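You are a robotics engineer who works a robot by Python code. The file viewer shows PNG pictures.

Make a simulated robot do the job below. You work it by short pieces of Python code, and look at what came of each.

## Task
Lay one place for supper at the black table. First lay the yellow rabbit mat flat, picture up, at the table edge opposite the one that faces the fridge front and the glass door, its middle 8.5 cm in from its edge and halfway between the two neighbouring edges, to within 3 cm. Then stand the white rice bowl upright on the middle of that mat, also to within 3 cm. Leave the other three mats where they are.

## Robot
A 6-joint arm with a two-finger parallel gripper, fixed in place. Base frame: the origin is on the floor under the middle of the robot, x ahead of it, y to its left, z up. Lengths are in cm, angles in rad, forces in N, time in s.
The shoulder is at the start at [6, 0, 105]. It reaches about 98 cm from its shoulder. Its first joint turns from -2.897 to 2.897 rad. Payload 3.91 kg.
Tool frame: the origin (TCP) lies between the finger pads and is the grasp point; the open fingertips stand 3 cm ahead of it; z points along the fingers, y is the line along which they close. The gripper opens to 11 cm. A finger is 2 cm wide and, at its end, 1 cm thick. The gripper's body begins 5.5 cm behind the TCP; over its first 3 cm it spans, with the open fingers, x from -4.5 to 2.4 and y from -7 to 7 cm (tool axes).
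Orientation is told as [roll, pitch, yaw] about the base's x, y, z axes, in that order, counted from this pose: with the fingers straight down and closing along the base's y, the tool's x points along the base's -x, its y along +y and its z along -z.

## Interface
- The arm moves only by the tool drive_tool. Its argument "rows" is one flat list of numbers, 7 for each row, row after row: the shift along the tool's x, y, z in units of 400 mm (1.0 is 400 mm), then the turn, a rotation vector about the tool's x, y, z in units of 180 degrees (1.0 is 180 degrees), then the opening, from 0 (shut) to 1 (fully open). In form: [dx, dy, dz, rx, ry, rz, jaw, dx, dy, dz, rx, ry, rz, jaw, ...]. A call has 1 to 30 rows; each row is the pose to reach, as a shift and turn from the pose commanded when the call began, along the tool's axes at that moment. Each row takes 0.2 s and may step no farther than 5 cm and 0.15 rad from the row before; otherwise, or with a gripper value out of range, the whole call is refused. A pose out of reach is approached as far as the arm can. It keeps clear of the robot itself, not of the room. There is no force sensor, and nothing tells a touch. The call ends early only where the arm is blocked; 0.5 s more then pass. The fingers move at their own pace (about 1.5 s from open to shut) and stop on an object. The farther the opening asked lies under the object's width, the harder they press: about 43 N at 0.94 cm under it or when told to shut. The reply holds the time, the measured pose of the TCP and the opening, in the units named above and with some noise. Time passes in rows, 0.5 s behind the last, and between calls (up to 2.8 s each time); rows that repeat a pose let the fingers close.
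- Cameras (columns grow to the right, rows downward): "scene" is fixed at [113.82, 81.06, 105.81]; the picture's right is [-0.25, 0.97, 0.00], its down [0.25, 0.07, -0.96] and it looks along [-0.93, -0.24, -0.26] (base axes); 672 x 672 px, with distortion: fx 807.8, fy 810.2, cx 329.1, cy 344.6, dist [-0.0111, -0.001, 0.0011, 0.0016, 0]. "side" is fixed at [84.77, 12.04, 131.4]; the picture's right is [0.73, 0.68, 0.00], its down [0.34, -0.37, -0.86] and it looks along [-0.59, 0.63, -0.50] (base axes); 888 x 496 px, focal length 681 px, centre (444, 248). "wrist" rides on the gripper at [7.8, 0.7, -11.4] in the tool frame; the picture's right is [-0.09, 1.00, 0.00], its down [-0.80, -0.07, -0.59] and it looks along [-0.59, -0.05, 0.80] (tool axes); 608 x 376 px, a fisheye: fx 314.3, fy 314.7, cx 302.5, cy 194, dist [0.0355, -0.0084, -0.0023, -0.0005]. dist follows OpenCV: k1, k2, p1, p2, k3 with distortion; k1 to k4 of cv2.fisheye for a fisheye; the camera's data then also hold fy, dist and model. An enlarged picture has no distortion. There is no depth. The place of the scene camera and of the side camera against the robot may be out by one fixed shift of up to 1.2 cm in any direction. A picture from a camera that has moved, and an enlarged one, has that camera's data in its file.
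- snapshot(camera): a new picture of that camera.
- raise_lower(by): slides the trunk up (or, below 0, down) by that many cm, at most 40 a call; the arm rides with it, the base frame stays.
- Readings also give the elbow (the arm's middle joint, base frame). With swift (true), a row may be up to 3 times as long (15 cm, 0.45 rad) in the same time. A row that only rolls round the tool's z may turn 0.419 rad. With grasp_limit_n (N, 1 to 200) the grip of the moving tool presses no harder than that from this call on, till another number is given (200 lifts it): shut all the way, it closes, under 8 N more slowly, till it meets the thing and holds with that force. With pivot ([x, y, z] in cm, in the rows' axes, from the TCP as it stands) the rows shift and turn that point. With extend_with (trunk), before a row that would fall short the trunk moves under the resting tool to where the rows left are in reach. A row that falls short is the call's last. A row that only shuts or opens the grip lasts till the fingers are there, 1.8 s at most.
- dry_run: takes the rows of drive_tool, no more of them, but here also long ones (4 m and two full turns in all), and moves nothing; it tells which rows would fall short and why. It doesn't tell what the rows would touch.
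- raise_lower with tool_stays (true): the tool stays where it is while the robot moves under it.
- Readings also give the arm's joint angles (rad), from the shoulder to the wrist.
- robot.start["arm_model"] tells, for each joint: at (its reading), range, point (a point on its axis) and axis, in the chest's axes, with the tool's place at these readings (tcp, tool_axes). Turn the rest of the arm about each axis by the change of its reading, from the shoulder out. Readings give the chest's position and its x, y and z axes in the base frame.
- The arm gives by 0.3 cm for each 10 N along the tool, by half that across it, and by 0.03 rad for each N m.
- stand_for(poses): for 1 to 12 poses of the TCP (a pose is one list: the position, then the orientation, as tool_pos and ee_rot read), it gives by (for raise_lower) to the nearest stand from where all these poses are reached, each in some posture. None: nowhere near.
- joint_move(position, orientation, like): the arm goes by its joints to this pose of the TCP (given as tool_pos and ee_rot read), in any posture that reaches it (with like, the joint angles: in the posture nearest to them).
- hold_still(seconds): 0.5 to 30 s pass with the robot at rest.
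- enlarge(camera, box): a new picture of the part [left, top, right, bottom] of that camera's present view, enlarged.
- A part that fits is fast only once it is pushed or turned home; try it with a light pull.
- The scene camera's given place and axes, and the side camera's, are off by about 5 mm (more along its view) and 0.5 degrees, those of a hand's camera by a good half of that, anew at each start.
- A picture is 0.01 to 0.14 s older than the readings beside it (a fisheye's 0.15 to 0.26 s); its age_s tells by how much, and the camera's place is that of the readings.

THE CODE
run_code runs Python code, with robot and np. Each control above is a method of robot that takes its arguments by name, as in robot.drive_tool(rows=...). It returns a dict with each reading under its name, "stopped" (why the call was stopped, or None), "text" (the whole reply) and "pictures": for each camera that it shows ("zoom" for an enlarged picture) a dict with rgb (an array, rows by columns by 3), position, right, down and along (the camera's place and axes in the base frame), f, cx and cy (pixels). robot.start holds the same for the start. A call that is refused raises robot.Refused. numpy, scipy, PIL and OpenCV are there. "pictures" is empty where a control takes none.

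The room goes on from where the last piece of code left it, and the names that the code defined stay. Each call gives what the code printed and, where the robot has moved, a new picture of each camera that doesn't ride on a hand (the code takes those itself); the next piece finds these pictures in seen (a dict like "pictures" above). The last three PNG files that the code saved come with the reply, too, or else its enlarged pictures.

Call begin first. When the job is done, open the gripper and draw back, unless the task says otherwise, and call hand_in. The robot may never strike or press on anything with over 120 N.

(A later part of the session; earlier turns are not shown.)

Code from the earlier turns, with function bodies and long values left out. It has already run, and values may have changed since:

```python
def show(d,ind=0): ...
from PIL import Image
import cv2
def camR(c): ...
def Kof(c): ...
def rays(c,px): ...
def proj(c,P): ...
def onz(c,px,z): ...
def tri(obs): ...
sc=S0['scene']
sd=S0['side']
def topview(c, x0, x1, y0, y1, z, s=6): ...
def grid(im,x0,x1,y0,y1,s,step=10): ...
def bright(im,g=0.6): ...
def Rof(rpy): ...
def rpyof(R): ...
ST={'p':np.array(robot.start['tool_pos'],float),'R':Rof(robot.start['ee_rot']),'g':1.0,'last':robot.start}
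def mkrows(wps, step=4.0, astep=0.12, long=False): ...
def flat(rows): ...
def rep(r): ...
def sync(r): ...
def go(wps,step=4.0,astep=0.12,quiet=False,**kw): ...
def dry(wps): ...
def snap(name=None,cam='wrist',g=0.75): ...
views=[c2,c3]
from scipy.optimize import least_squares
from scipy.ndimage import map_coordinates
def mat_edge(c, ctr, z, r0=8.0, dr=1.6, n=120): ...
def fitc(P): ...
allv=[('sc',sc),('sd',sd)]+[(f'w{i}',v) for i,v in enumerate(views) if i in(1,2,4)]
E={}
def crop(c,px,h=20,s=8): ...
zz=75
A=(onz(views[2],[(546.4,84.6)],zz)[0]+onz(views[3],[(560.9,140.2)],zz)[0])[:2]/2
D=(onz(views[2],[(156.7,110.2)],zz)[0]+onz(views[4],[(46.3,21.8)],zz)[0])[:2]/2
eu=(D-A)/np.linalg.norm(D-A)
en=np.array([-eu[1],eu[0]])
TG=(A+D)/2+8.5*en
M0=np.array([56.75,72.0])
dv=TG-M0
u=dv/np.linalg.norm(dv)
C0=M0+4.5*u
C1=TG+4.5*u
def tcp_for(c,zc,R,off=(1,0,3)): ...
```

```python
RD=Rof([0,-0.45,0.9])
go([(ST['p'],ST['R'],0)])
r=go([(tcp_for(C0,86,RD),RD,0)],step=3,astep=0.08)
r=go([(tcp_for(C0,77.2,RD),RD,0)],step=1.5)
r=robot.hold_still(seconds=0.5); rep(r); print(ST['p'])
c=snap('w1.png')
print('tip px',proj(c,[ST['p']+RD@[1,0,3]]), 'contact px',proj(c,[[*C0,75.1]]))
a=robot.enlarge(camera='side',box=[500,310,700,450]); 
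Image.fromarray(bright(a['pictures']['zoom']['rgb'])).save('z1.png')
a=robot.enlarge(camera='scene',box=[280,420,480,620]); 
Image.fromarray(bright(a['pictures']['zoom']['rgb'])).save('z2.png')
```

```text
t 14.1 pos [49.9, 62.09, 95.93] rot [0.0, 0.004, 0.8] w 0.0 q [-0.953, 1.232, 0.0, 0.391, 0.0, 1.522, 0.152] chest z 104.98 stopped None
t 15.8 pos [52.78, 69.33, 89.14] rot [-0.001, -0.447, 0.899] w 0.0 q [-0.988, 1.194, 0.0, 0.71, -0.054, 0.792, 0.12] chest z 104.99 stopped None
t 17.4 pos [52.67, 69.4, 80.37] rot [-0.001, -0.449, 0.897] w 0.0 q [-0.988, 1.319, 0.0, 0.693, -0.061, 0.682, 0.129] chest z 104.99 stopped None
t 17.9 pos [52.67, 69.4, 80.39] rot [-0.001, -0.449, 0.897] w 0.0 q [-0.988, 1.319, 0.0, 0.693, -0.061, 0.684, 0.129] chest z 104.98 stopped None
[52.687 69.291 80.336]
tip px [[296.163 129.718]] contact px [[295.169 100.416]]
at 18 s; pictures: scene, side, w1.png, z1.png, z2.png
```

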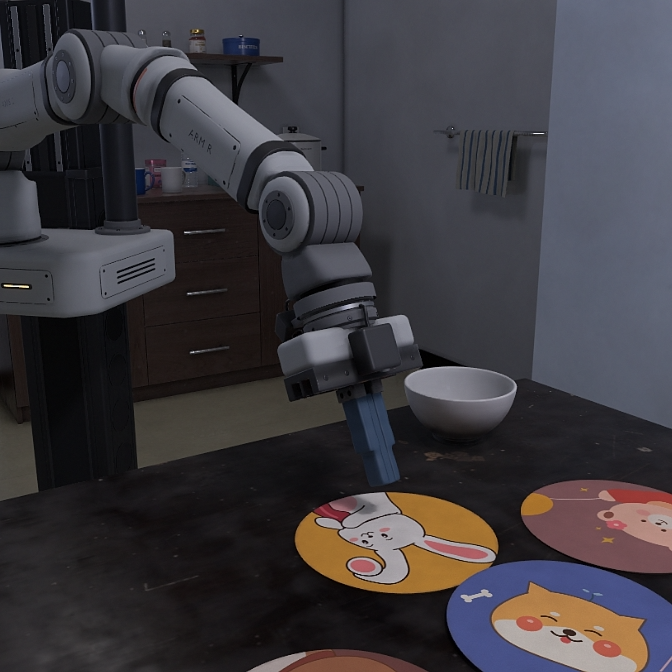

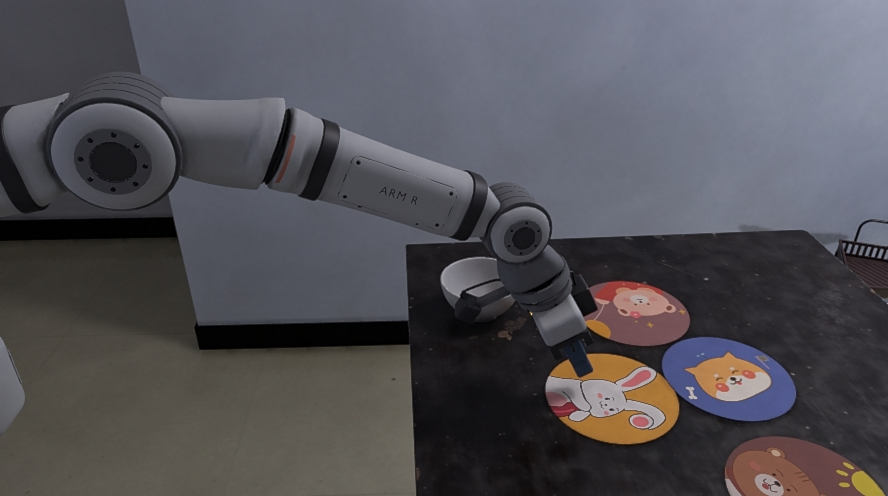

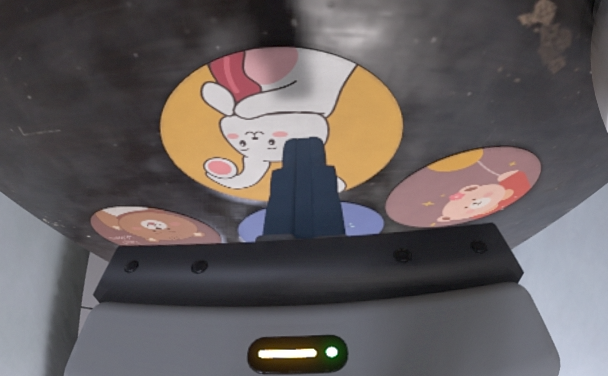

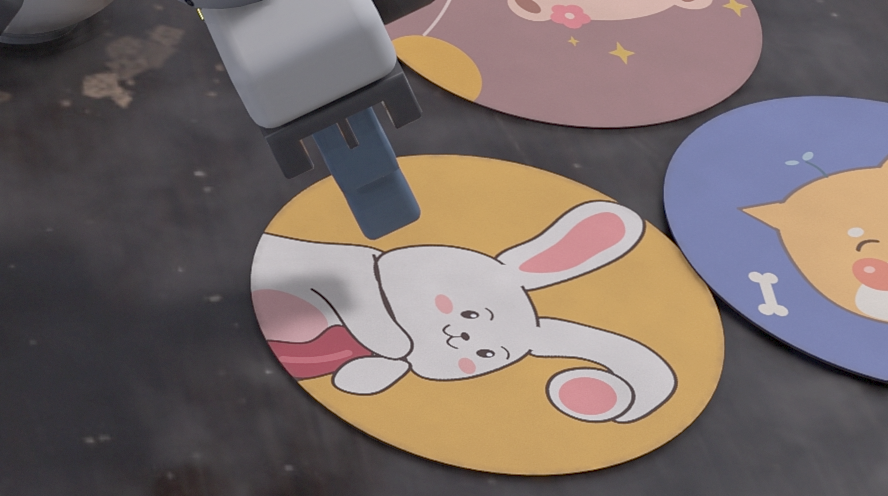

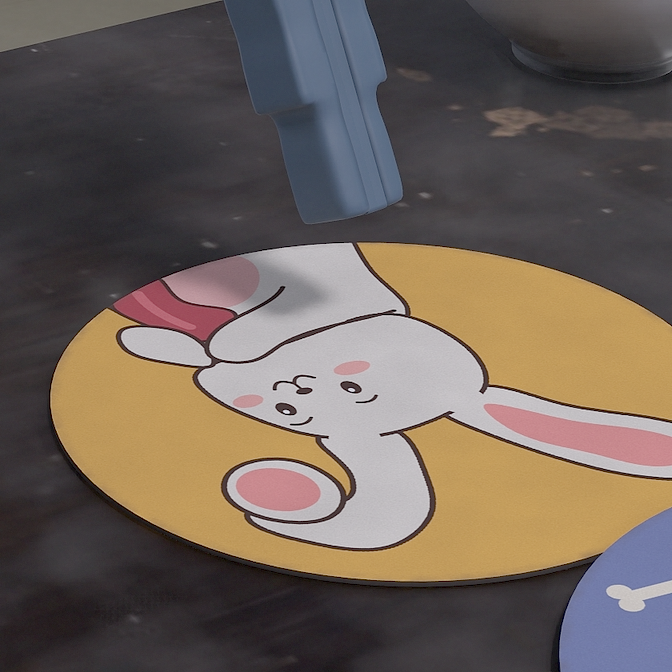

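```python
go([(tcp_for(C0,76.0,RD),RD,0)],step=0.5,quiet=True)
log=[]
for zc in np.arange(75.85,74.0,-0.15):
    r=go([(tcp_for(C0,zc,RD),RD,0,2)],quiet=True)
    d=np.array(r['tool_pos'])-ST['p']; log.append((zc,d[2]))
    print(round(zc,2),d,r['ee_rot'],r['chest position'][2])
    if d[2]>0.2: break
c=snap('w1.png')
a=robot.enlarge(camera='scene',box=[330,460,430,560]); 
Image.fromarray(bright(a['pictures']['zoom']['rgb'])).save('z2.png')
```

```text
75.85 [0.153 0.119 0.024] [-0.001, -0.449, 0.897] 104.98
75.7 [0.003 0.019 0.074] [-0.001, -0.449, 0.897] 104.98
75.55 [0.053 0.059 0.064] [-0.001, -0.449, 0.897] 104.98
75.4 [ 0.043 -0.051  0.054] [-0.001, -0.449, 0.897] 104.99
75.25 [-0.057 -0.011  0.074] [-0.001, -0.449, 0.897] 104.98
75.1 [-0.007  0.159  0.084] [-0.001, -0.449, 0.897] 104.98
74.95 [ 0.103 -0.001  0.164] [-0.001, -0.449, 0.897] 104.98
74.8 [-0.017  0.049  0.084] [-0.001, -0.449, 0.897] 104.99
74.65 [ 0.103 -0.041  0.044] [0.001, -0.45, 0.896] 104.99
74.5 [ 0.083 -0.041  0.184] [0.001, -0.45, 0.896] 104.99
74.35 [ 0.093 -0.031  0.314] [0.001, -0.452, 0.896] 104.99
at 26 s; pictures: scene, side, w1.png, z2.png
```

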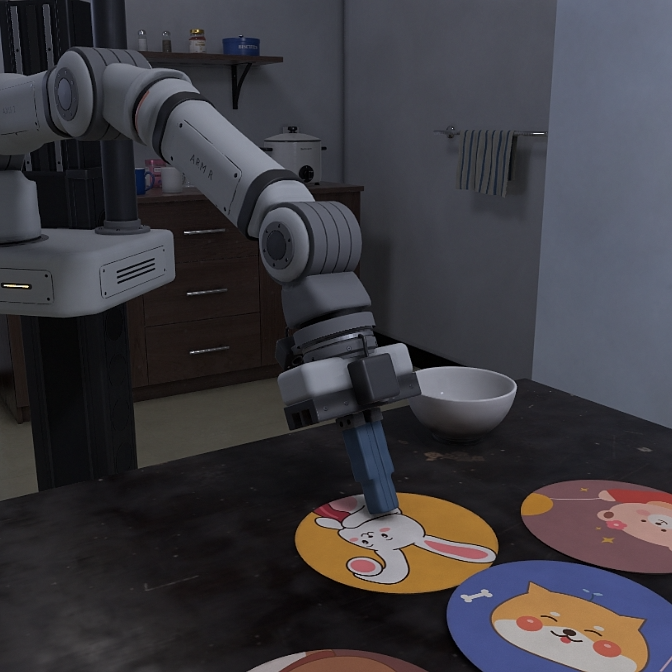

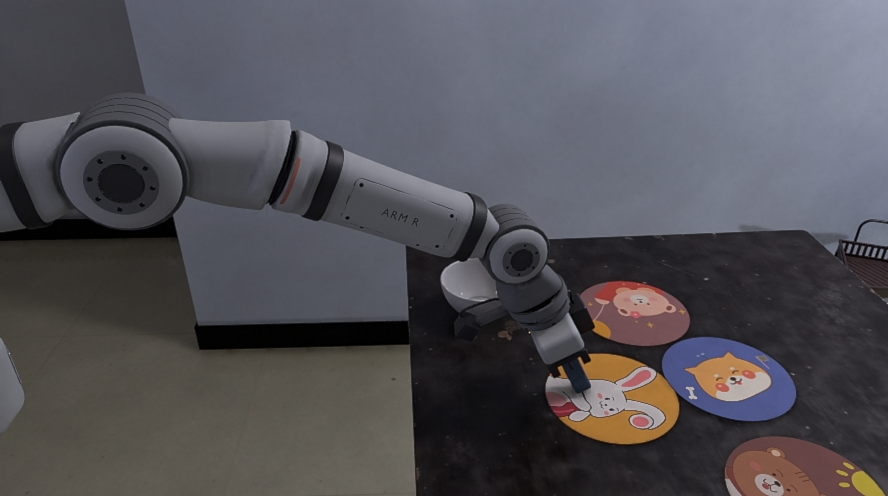

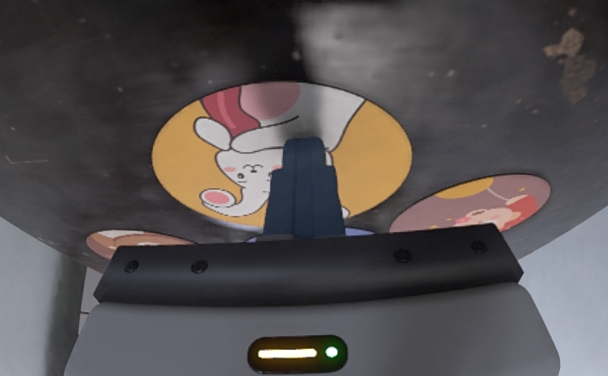

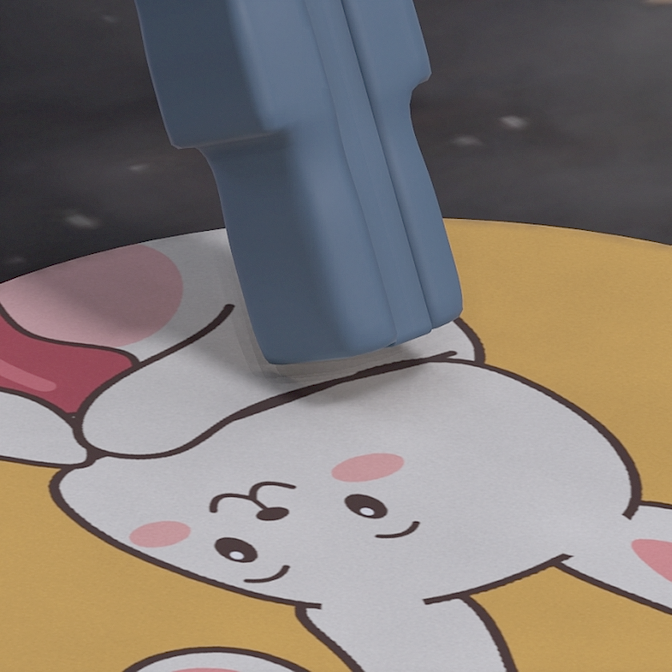

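```python
r=go([(tcp_for(C0+3*u,74.35,RD),RD,0)],step=0.3); print(np.array(r['tool_pos'])-ST['p'])
c=snap('w1.png')
def matpos(c,guess,z):
    g=np.array(guess,float)
    for dr in (2.5,1.2):
        e=mat_edge(c,g,z,dr=dr)
        if len(e)<8: return None
        x,res=fitc(onz(c,e,z)); g=x[:2]
    return x,len(e),round(res,3)
print('wrist',matpos(c,M0+3*u,74.9))
s=snap(cam='scene'); print('scene',matpos(s,M0+3*u,74.55), 'was',matpos(sc,M0,74.55))
a=robot.enlarge(camera='side',box=[500,310,800,470]); 
Image.fromarray(bright(a['pictures']['zoom']['rgb'])).save('z1.png')
```

```text
t 28.1 pos [50.46, 67.81, 77.85] rot [-0.002, -0.46, 0.899] w 0.0 q [-1.004, 1.257, 0.0, 0.906, -0.096, 0.525, 0.178] chest z 104.99 stopped None
[0.314 0.114 0.364]
wrist (array([56.056, 71.779,  8.011]), 70, np.float64(0.013))
scene (array([56.178, 71.251,  7.961]), 74, np.float64(0.02)) was (array([56.823, 71.561,  7.963]), 74, np.float64(0.021))
at 28 s; pictures: scene, side, w1.png, z1.png
```

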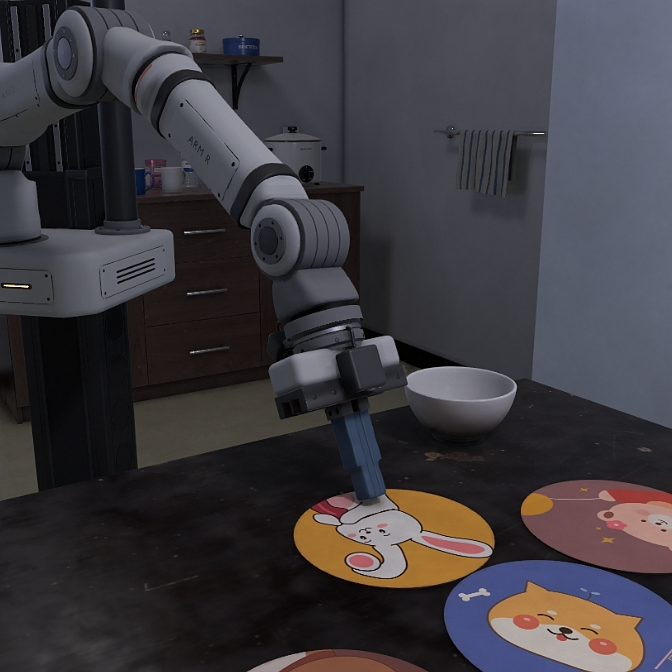

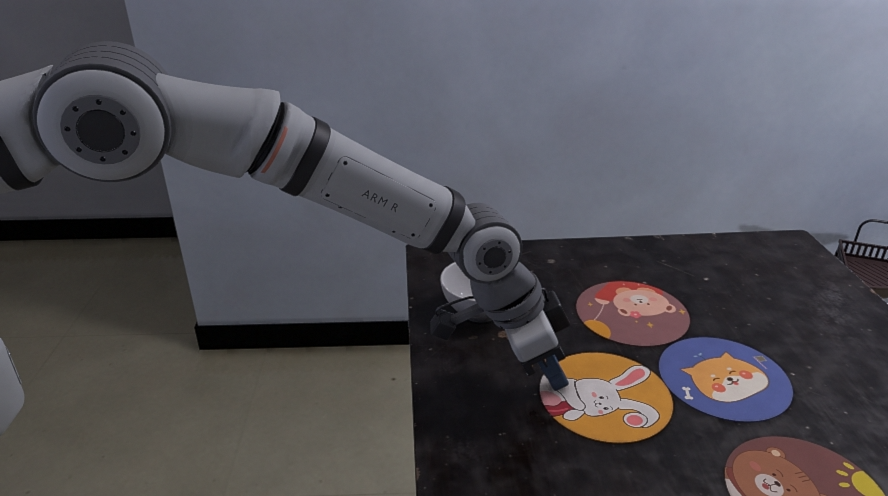

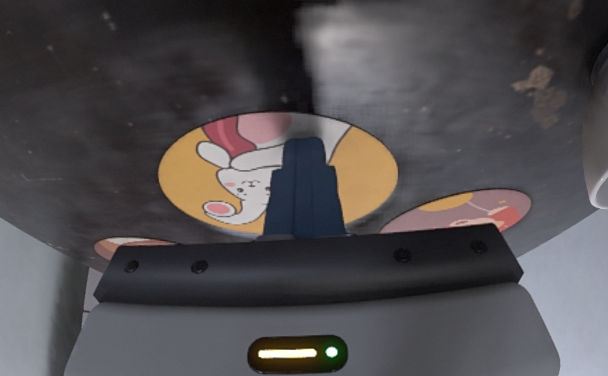

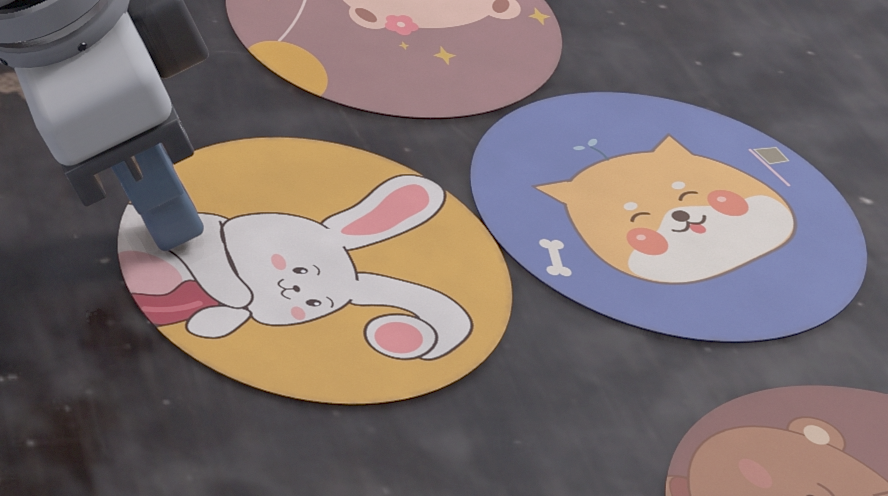

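```python
def matS(guess):
    s=snap(cam='scene'); m=matpos(s,np.array(guess)-OFFS,74.55); return m[0][:2]+OFFS
OFFS=np.array([-0.1,0.5])
Cc=C0+3*u
go([(tcp_for(Cc,75.6,RD),RD,0)],step=0.5,quiet=True)
M=matS((56,71.8)); print('mat',M)
Cc=M+3.0*u
print(dry([(tcp_for(Cc,75.6,RD),RD,0),(tcp_for(Cc,74.2,RD),RD,0)]))
go([(tcp_for(Cc,75.6,RD),RD,0)],step=1,quiet=True)
for zc,n in ((74.55,3),(74.1,3)):
    r=go([(tcp_for(Cc,zc,RD),RD,0)],step=0.2,quiet=True)
    print('press',zc,np.array(r['tool_pos'])-ST['p'],r['ee_rot'],'mat',matS(M))
    for k in range(n):
        Cc=Cc+0.5*u
        r=go([(tcp_for(Cc,zc,RD),RD,0)],step=0.2,quiet=True)
        M2=matS(M); print('  ',np.array(r['tool_pos'])-ST['p'],r['ee_rot'],'mat',M2,'moved',(M2-M)@u); M=M2
c=snap('w1.png')
a=robot.enlarge(camera='scene',box=[310,450,430,570]); 
Image.fromarray(bright(a['pictures']['zoom']['rgb'])).save('z2.png')
```

```text
mat [56.03  71.722]
every row is in reach
press 74.55 [0.002 0.079 0.274] [0.0, -0.449, 0.9] mat [56.036 71.725]
   [0.205 0.095 0.204] [-0.001, -0.454, 0.896] mat [55.997 71.704] moved 0.03844514942764469
   [0.199 0.111 0.324] [-0.001, -0.454, 0.896] mat [55.917 71.652] moved 0.09519579806612034
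   [0.092 0.077 0.164] [-0.001, -0.454, 0.896] mat [55.807 71.604] moved 0.118927342680541
press 74.1 [0.082 0.067 0.574] [0.0, -0.458, 0.897] mat [55.786 71.603]
   [0.296 0.153 0.704] [-0.002, -0.463, 0.897] mat [55.748 71.577] moved 0.06409727129129585
   [0.199 0.138 0.654] [-0.003, -0.464, 0.898] mat [55.666 71.536] moved 0.09097189339422135
   [0.273 0.184 0.594] [-0.003, -0.464, 0.898] mat [55.506 71.444] moved 0.18487896365560091
at 38 s; pictures: scene, side, w1.png, z2.png
```

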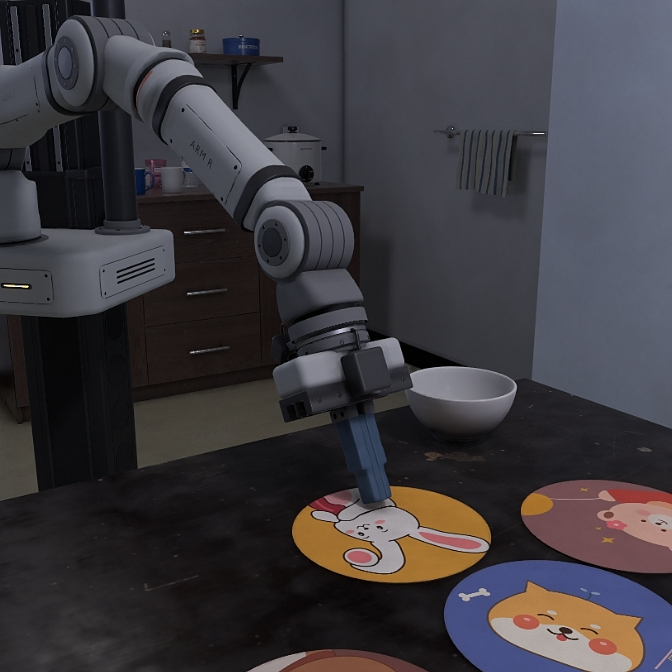

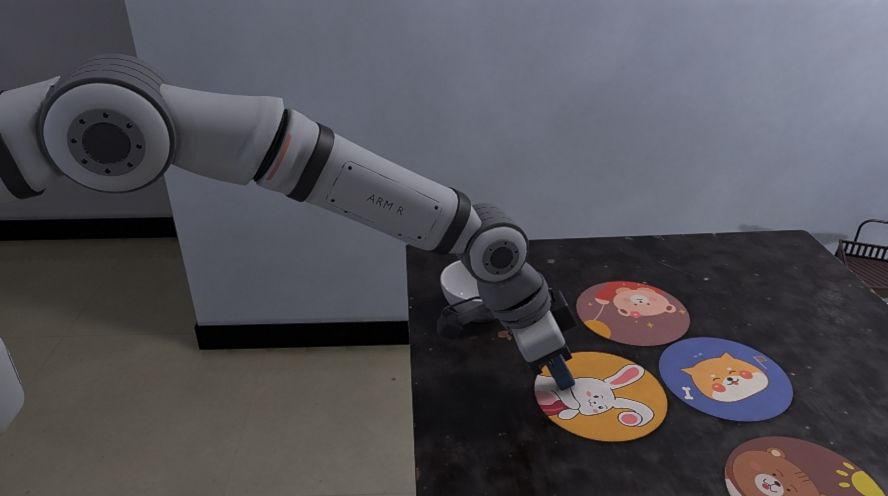

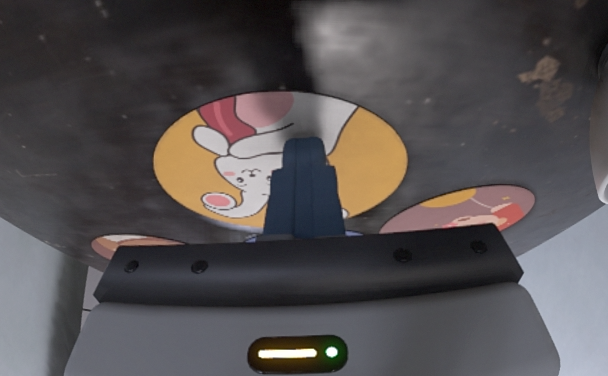

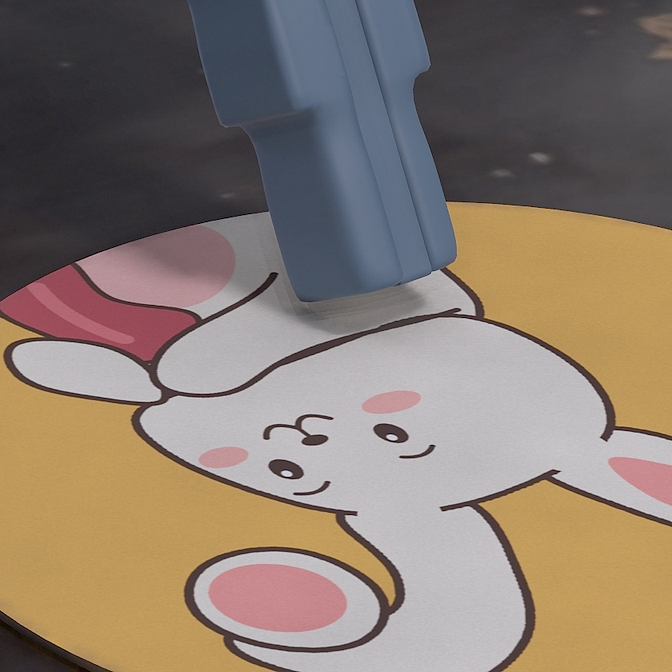

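```python
CUR={'c':Cc,'R':RD}
def lift(h=76.0):
    p=ST['p'].copy(); low=(ST['p']+ST['R']@[1,0,3])[2]
    if low<h: p[2]+=h-low; go([(p,ST['R'],ST['g'])],step=0.8,quiet=True)
def stroke(s0,L,th,zc,step,g=0.0,yaw=0.9):
    global M
    lift()
    M=matS(M); d=TG-M; uu=d/np.linalg.norm(d)
    R=Rof([0,-th,yaw]); a=M+s0*uu; b=a+L*uu
    t=dry([(tcp_for(a,76,R),R,g),(tcp_for(a,zc,R),R,g),(tcp_for(b,zc,R),R,g)])
    if 'every row' not in t: print(t); return
    go([(tcp_for(a,76.3,R),R,g)],step=2,astep=0.06,quiet=True)
    r=go([(tcp_for(a,75.1,R),R,g,2),(tcp_for(a,zc,R),R,g,3)],step=0.6,quiet=True); d0=np.array(r['tool_pos'])-ST['p']
    r=go([(tcp_for(b,zc,R),R,g)],step=step,quiet=True); d1=np.array(r['tool_pos'])-ST['p']
    lift()
    best=None
    for f in (0.25,0.6,1.0):
        m=matpos(snap(cam='scene'),M+f*L*uu-OFFS,74.55)
        if m and (best is None or m[1]>best[1]): best=m
    M2=best[0][:2]+OFFS
    print(f'th {th} zc {zc} step {step} g {g}: d0',d0,'d1',d1,'mat',M2,'ratio',round((M2-M)@uu/L,2),'left',TG-M2,best[1:]); M=M2
stroke(1.0,5.0,0.55,74.5,1.7)
stroke(1.0,5.0,0.5,74.5,0.5,g=0.25)
c=snap('w1.png')
```

```text
th 0.55 zc 74.5 step 1.7 g 0.0: d0 [ 0.028 -0.03   0.33 ] d1 [0.127 0.086 0.3  ] mat [51.421 68.779] ratio 0.96 left [-8.367 -5.376] (80, np.float64(0.018))
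th 0.5 zc 74.5 step 0.5 g 0.25: d0 [-0.145  0.113  0.318] d1 [0.041 0.126 0.368] mat [47.772 66.352] ratio 0.88 left [-4.719 -2.949] (81, np.float64(0.02))
at 49 s; pictures: scene, side, w1.png
```

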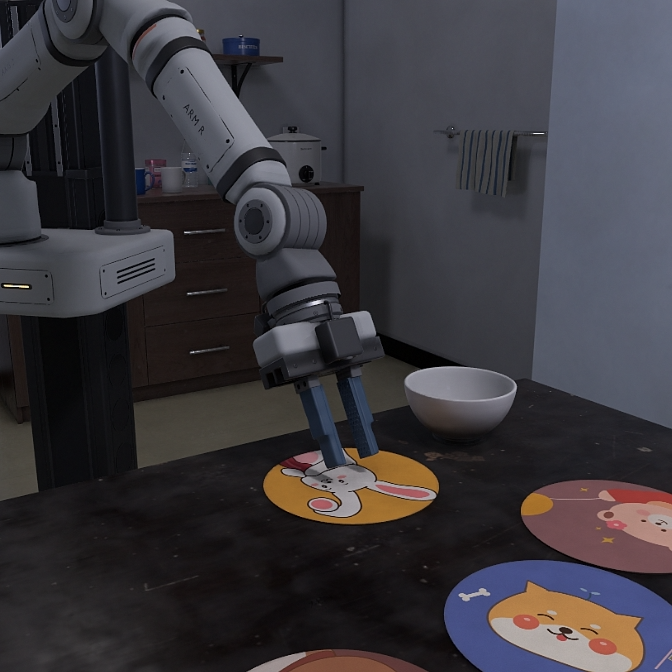

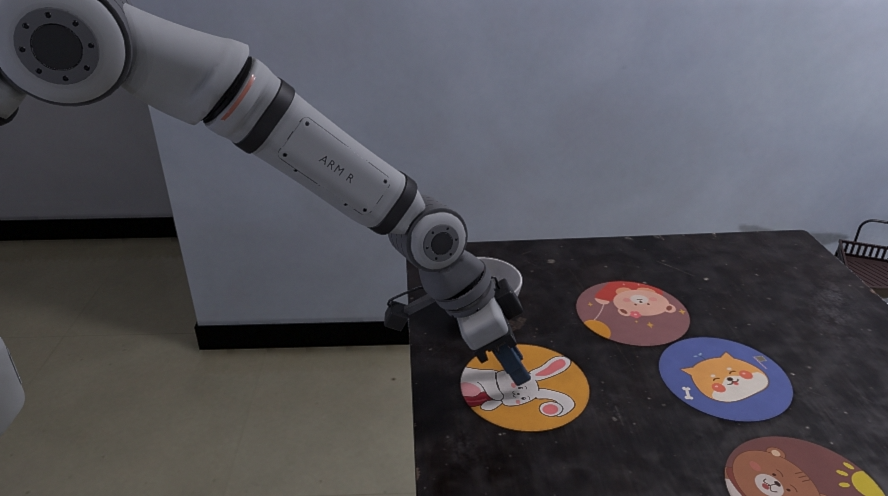

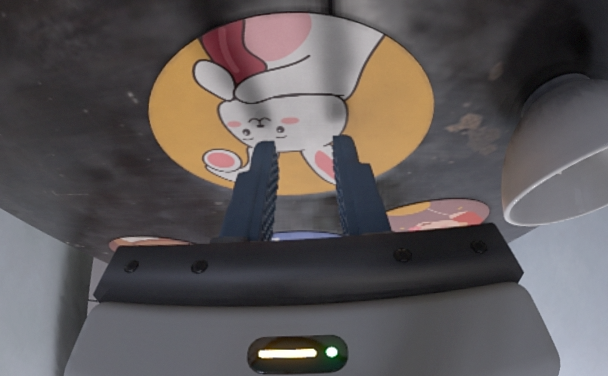

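```python
rep(ST['last'])
stroke(1.0,5.2,0.35,74.55,0.6,g=0.25,yaw=0.95)
rep(ST['last'])
c=snap('w1.png'); print(matpos(c,M,74.9))
```

```text
t 48.6 pos [45.96, 65.17, 79.12] rot [0.003, -0.503, 0.9] w 2.8 q [-1.038, 1.096, 0.0, 1.239, -0.216, 0.316, 0.328] chest z 105.07 stopped None
th 0.35 zc 74.55 step 0.6 g 0.25: d0 [0.029 0.111 0.239] d1 [0.008 0.157 0.289] mat [43.701 63.777] ratio 0.93 left [-0.647 -0.374] (82, np.float64(0.025))
t 54.1 pos [42.4, 62.94, 79.28] rot [-0.003, -0.35, 0.948] w 2.8 q [-1.058, 1.052, 0.0, 1.29, -0.089, 0.452, 0.182] chest z 105.07 stopped None
(array([43.75 , 64.007,  7.987]), 73, np.float64(0.012))
at 54 s; pictures: scene, side, w1.png
```

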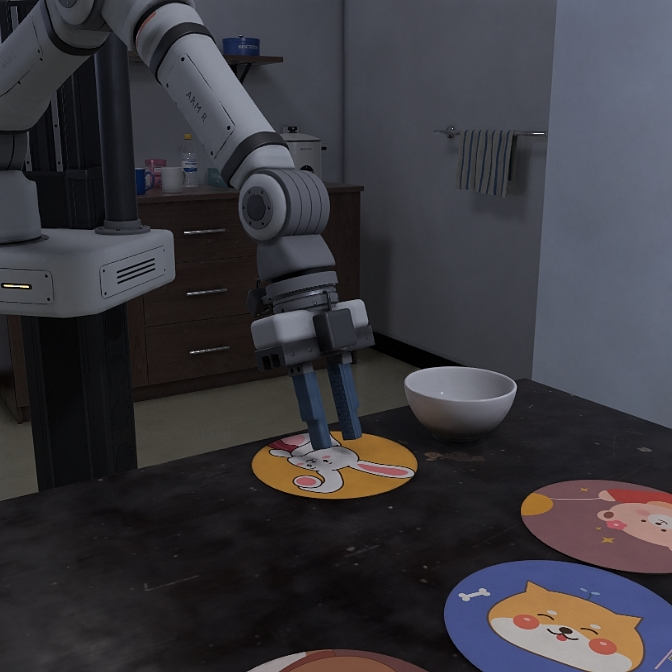

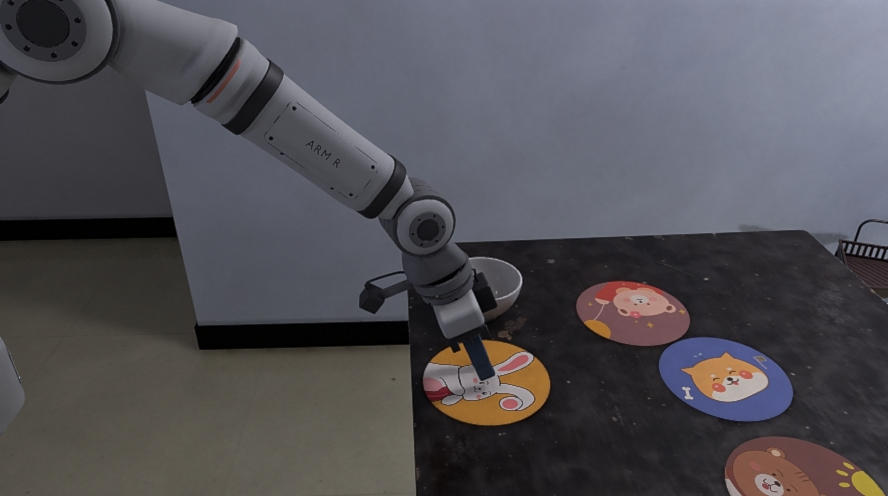

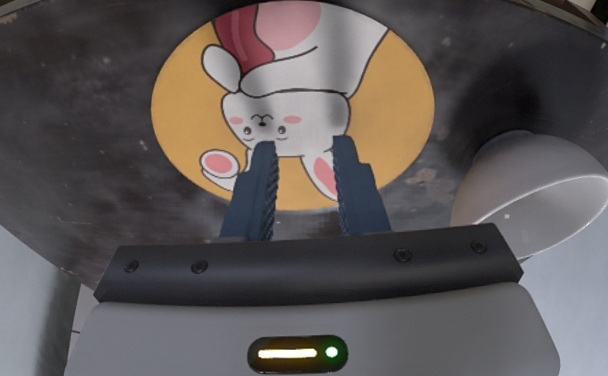

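```python
stroke(1.0,0.8,0.35,74.55,0.3,g=0.25,yaw=0.95)
go([(ST['p']+[0,0,10],ST['R'],0.25)],step=2.5,quiet=True)
go([((42,55,100),Rof([0,0.0,0.82]),1)],step=3,astep=0.08); robot.hold_still(seconds=1.0)
v1=snap('w1.png'); m=matpos(v1,M,74.9); print(m)
go([((42,50,110),Rof([0,0.05,0.82]),1)],step=3,astep=0.08); robot.hold_still(seconds=0.5)
v2=snap('w2.png'); m=matpos(v2,M,74.9); print(m)
def tableview(c,z,s=12):
    # u along the near edge from corner A, n inward
    us=np.arange(-5,76,1/s); ns=np.arange(30,-5,-1/s); U,N=np.meshgrid(us,ns)
    XY=A+U.ravel()[:,None]*eu+N.ravel()[:,None]*en
    p=proj(c,np.c_[XY,np.full(len(XY),z)]).astype(np.float32)
    im=cv2.remap(c['rgb'],p[:,0].reshape(U.shape),p[:,1].reshape(U.shape),cv2.INTER_CUBIC)
    im=bright(im,0.65); L=np.linalg.norm(D-A)
    f=lambda u_,n_:(int(round((u_+5)*s)),int(round((30-n_)*s)))
    for q in ((0,0),(L,0),(L/2,0),(L/2,8.5),(0,20),(L,20)): cv2.drawMarker(im,f(*q),(0,255,0),cv2.MARKER_CROSS,10,1)
    return im
Image.fromarray(np.vstack([tableview(v1,74.75),tableview(v2,74.75)])).save('top.png')
```

```text
th 0.35 zc 74.55 step 0.3 g 0.25: d0 [0.058 0.136 0.219] d1 [0.17  0.147 0.279] mat [43.471 63.603] ratio 0.36 left [-0.417 -0.2  ] (82, np.float64(0.022))
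t 60.4 pos [41.89, 54.87, 100.04] rot [0.004, 0.001, 0.819] w 10.96 q [-0.991, 0.754, 0.0, 1.22, 0.003, 1.168, 0.168] chest z 105.07 stopped None
(array([43.448, 63.719,  7.961]), 80, np.float64(0.015))
t 62.6 pos [41.86, 50.18, 109.96] rot [0.004, 0.051, 0.824] w 10.96 q [-0.946, 0.602, 0.0, 1.213, 0.009, 1.377, 0.122] chest z 105.07 stopped None
(array([43.521, 63.739,  7.957]), 72, np.float64(0.017))
at 63 s; pictures: scene, side, w1.png, w2.png, top.png
```

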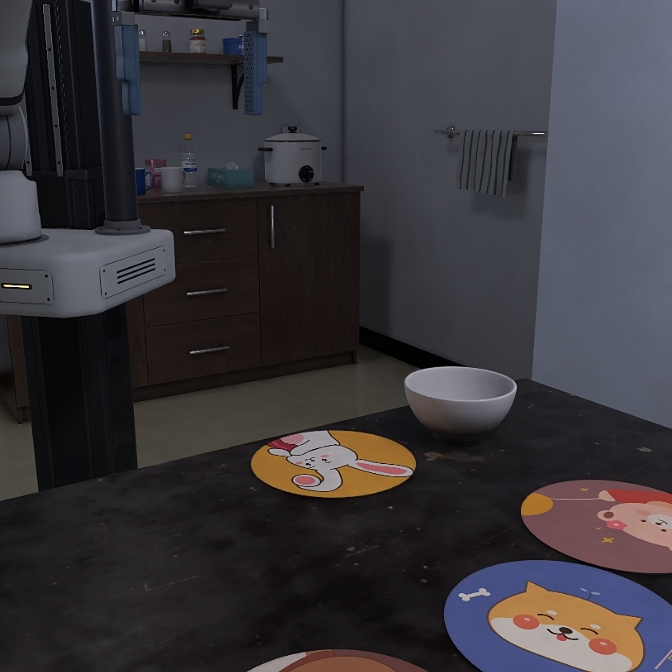

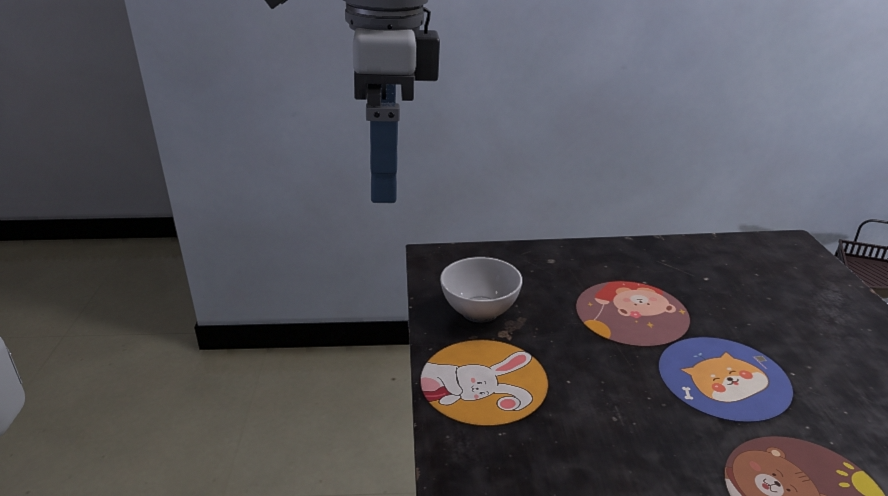

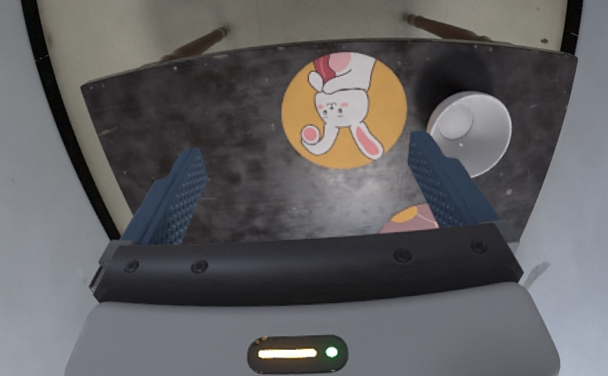

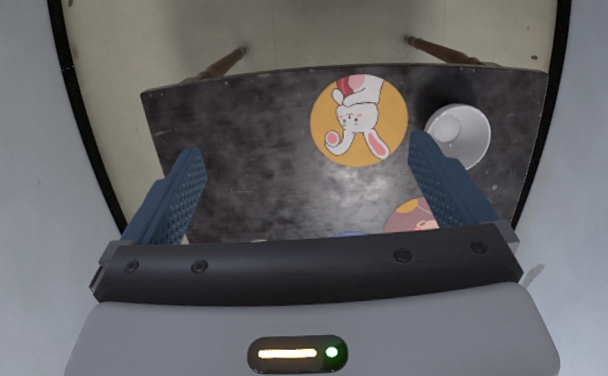

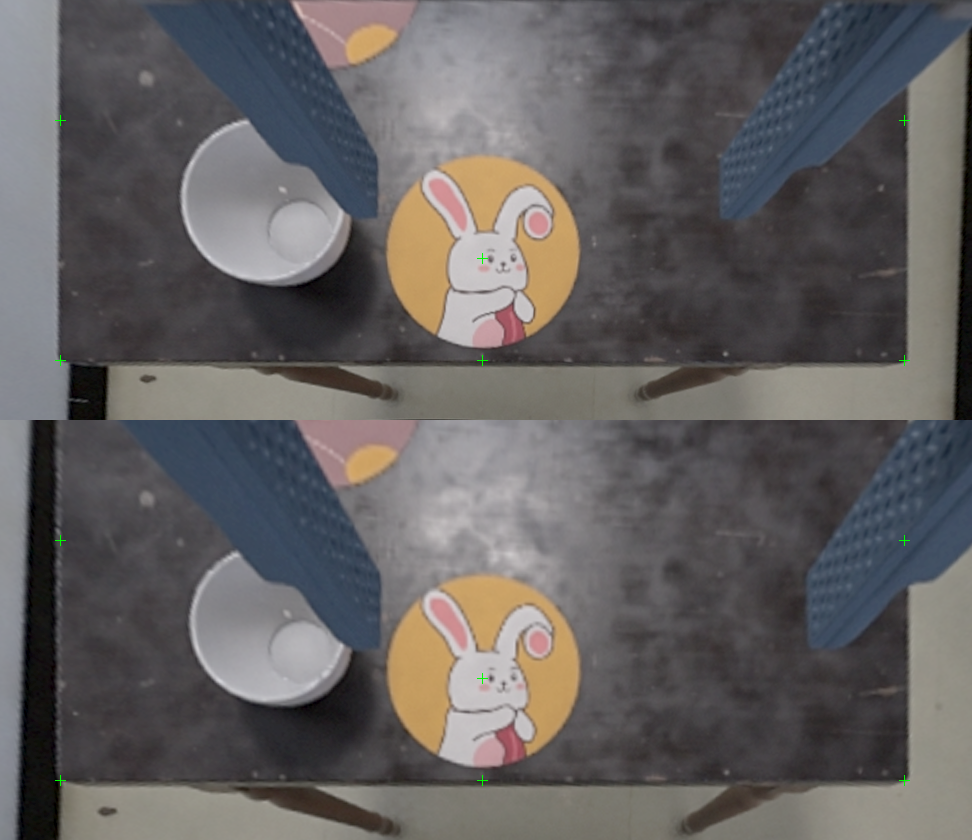

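```python
MAT=np.array([43.47,63.72])
wp=[((33,69,96),Rof([0,0.0,1.2]),1)]
print(dry(wp)); go(wp,step=3,astep=0.08); robot.hold_still(seconds=0.5)
b1=snap('w1.png')
zs=robot.enlarge(camera='scene',box=[390,335,530,475])['pictures']['zoom']
zd=robot.enlarge(camera='side',box=[410,245,555,330])['pictures']['zoom']
Image.fromarray(bright(zs['rgb'])).save('z1.png');Image.fromarray(bright(zd['rgb'])).save('z2.png')
```

```text
every row is in reach
t 65.3 pos [32.95, 68.93, 96.08] rot [-0.004, -0.001, 1.194] w 10.96 q [-1.199, 1.086, 0.0, 0.688, -0.002, 1.37, 0.007] chest z 105.08 stopped None
at 66 s; pictures: scene, side, w1.png, z1.png, z2.png
```

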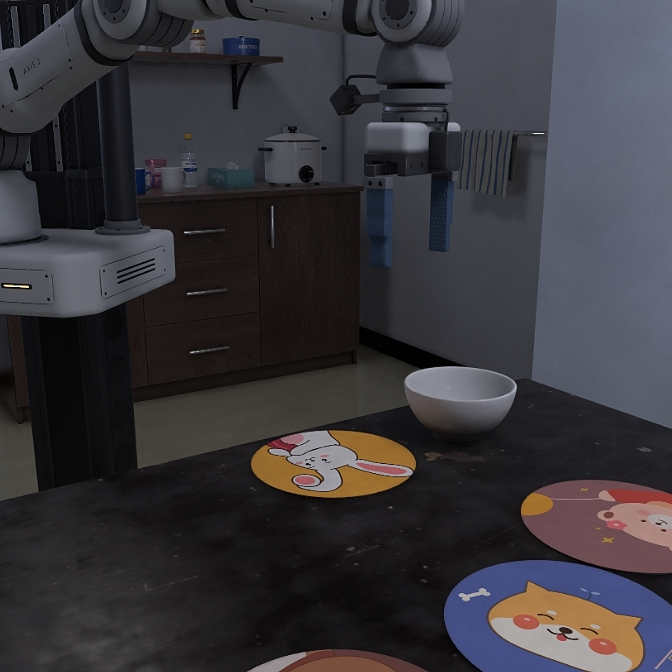

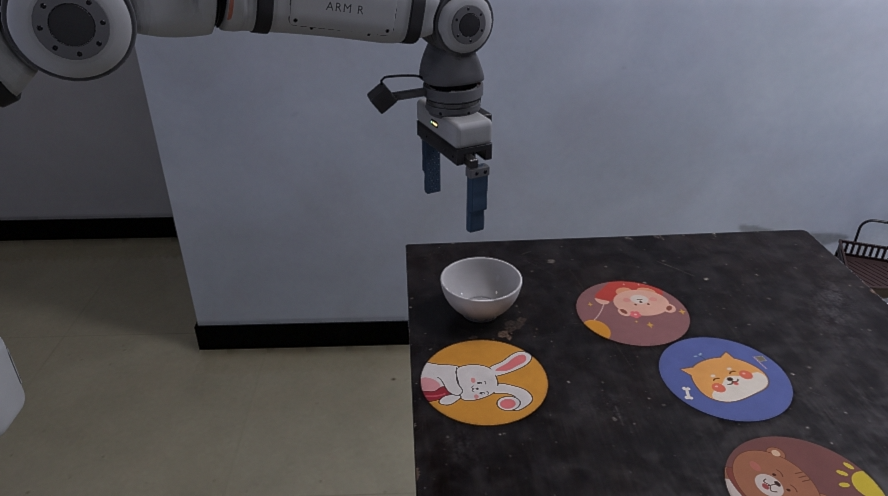

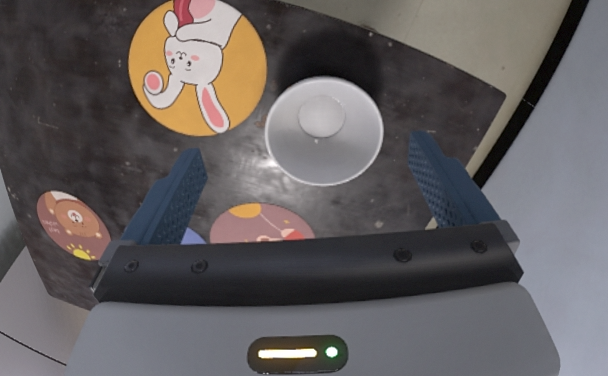

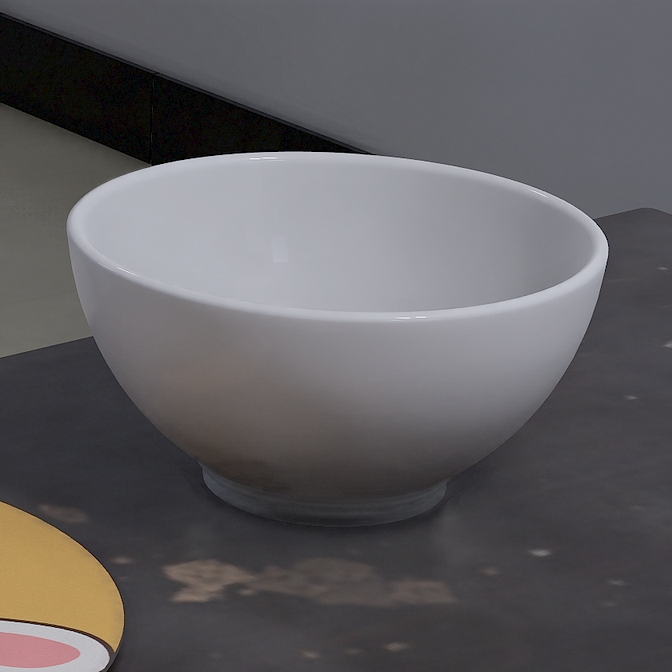

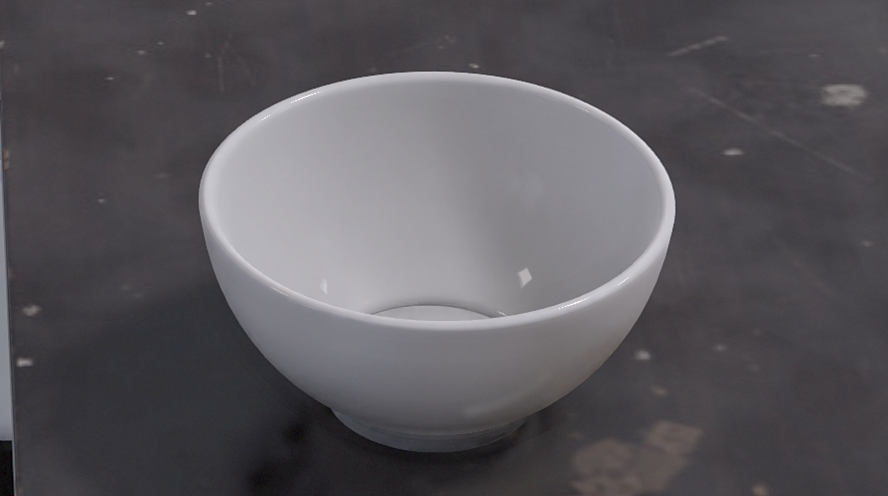

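```python
def rim_edge(c,ctr,z,r0=5.8,dr=0.9,n=90,angs=None):
    im=c['rgb'].astype(float).mean(2); out=[]; rs=np.linspace(r0-dr,r0+dr,91)
    for a in (np.linspace(0,2*np.pi,n,endpoint=False) if angs is None else angs):
        p=proj(c,np.c_[ctr[0]+rs*np.cos(a),ctr[1]+rs*np.sin(a),np.full(len(rs),z)])
        if p.min()<1 or p[:,0].max()>im.shape[1]-2 or p[:,1].max()>im.shape[0]-2: continue
        s=map_coordinates(im,[p[:,1],p[:,0]],order=1); g=s[:-6]-s[6:]; k=g.argmax()
        if g[k]>18 and s[-8:].mean()<85: out.append(p[k+3])
    return np.array(out)
for n,c in (('b1',b1),('w4',views[4]),('v1',v1),('v2',v2)):
    e=rim_edge(c,(34.1,74.7),80.5)
    print(n,len(e),[(zz,fitc(onz(c,e,zz))[0]) for zz in (80,80.5,81)])
# scene zoom: rim, foot and profile
rim=[(67,228),(100,183),(180,160),(280,151),(400,159),(500,177),(580,210),(608,250),(560,292),(420,320),(300,316),(150,286)]
foot=[(204,484),(235,507),(280,522),(335,527),(400,520),(440,502)]
for zz in (74.3,):
    print('foot',fitc(onz(zs,foot,zz)))
for zz in (79.8,80.1,80.4): print('rim',zz,fitc(onz(zs,rim,zz)))
cb=fitc(onz(zs,foot,74.3))[0][:2]
# silhouette -> profile (envelope)
sil=[(68,245),(76,285),(93,335),(125,390),(160,430),(200,462),(604,275),(592,322),(570,365),(535,410),(490,450),(452,476)]
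o=np.array(zs['position']);dd=rays(zs,sil)
for zz in np.arange(80,74.9,-0.5):
    P=o+dd*((zz-o[2])/dd[:,2])[:,None]; rr=np.hypot(*(P[:,:2]-cb).T)
    print(zz,rr[:6].min().round(2),rr[6:].min().round(2))
```

```text
b1 62 [(80, array([33.556, 74.918,  5.868])), (80.5, array([33.482, 74.684,  5.761])), (81, array([33.408, 74.449,  5.655]))]
w4 76 [(80, array([33.394, 75.16 ,  5.834])), (80.5, array([33.587, 74.83 ,  5.729])), (81, array([33.78 , 74.5  ,  5.623]))]
v1 62 [(80, array([33.639, 75.146,  5.981])), (80.5, array([33.678, 74.744,  5.888])), (81, array([33.717, 74.341,  5.795]))]
v2 56 [(80, array([33.641, 75.17 ,  5.879])), (80.5, array([33.674, 74.814,  5.809])), (81, array([33.708, 74.458,  5.74 ]))]
foot (array([33.355, 74.001,  2.63 ]), np.float64(0.022610013622261116))
rim 79.8 (array([32.433, 73.903,  5.873]), np.float64(0.03471506824544868))
rim 80.1 (array([33.372, 73.986,  5.805]), np.float64(0.03450130907422455))
rim 80.4 (array([34.311, 74.068,  5.738]), np.float64(0.03428370980347761))
80.0 5.85 5.9
79.5 5.7 5.72
79.0 5.6 5.77
78.5 5.52 5.53
78.0 5.29 5.38
77.5 5.11 5.13
77.0 4.84 4.81
76.5 4.43 4.48
76.0 4.0 3.98
75.5 3.54 3.55
75.0 2.87 2.92
at 66 s; pictures: none, as the robot has not moved
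```

```python
BW=np.array([33.58,74.68]); phi=1.13; er=np.array([np.cos(phi),np.sin(phi)])
RG=Rof([0.3,0,phi-np.pi/2]); print(RG)
PG=np.array([*(BW-5.57*er),80.55]); PP=np.array([*(MAT-5.57*er),80.8])
pre=PG-7*RG[:,2]
wp=[((31,64,96),Rof([0.15,0,0.4]),0.36),(PG-12*RG[:,2],RG,0.36),(pre,RG,0.36)]
print(dry(wp+[(PG,RG,0.36),(PG+[0,0,5],RG,0),(PP+[0,0,5],RG,0),(PP,RG,0)]))
r=go(wp,step=2,astep=0.1); robot.hold_still(seconds=0.5)
b2=snap('w1.png')
e=rim_edge(b2,BW,80.6); print(len(e),[(zz,fitc(onz(b2,e,zz))[0]) for zz in (80.2,80.6,81)])
```

```text
[[-0.904  0.408  0.126]
 [ 0.427  0.864  0.267]
 [ 0.     0.296 -0.955]]
every row is in reach
t 70.5 pos [30.25, 67.7, 87.3] rot [0.304, 0.003, -0.436] w 3.96 q [-1.236, 0.92, 0.0, 1.3, -0.051, 0.62, 1.709] chest z 105.08 stopped None
48 [(80.2, array([33.783, 74.71 ,  5.846])), (80.6, array([33.526, 74.577,  5.718])), (81, array([33.268, 74.445,  5.59 ]))]
at 71 s; pictures: scene, side, w1.png
```

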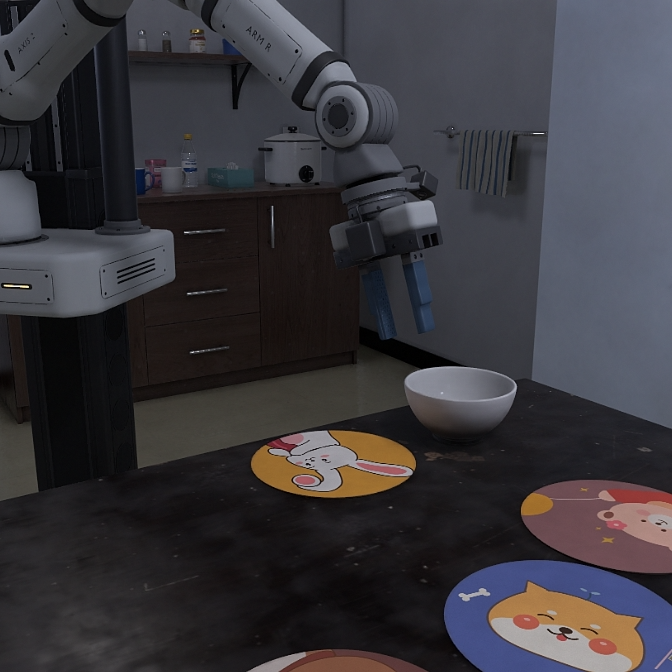

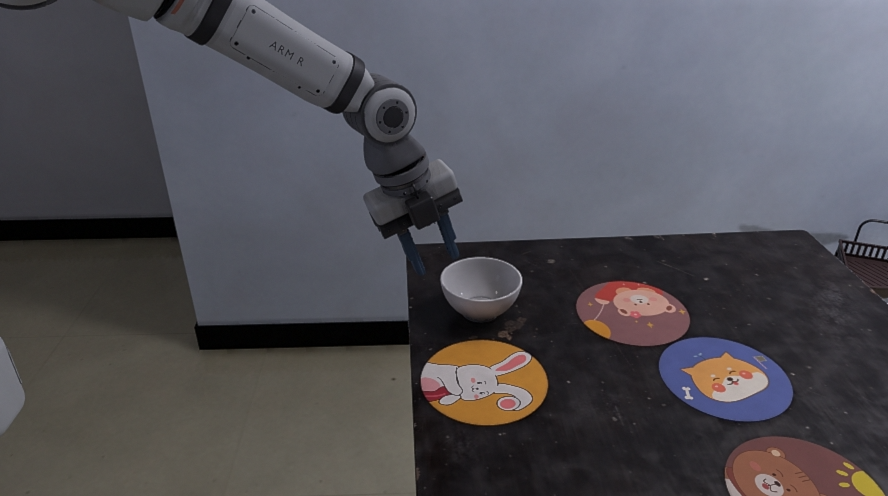

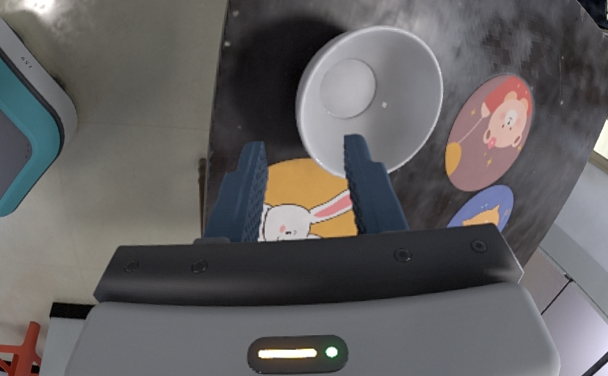

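```python
BW=np.array([33.56,74.63]); PG=np.array([*(BW-5.55*er),80.55])
r=go([(PG,RG,0.36)],step=0.8); print(np.array(r['tool_pos'])-PG)
b3=snap('w1.png')
z1=robot.enlarge(camera='scene',box=[370,315,530,475])['pictures']['zoom']
z2=robot.enlarge(camera='side',box=[390,225,570,335])['pictures']['zoom']
Image.fromarray(bright(z1['rgb'])).save('z1.png');Image.fromarray(bright(z2['rgb'])).save('z2.png')
```

```text
t 73.2 pos [31.25, 69.62, 80.58] rot [0.304, 0.003, -0.436] w 3.96 q [-1.23, 1.075, 0.0, 1.183, -0.051, 0.581, 1.707] chest z 105.08 stopped None
[0.058 0.009 0.03 ]
at 73 s; pictures: scene, side, w1.png, z1.png, z2.png
```

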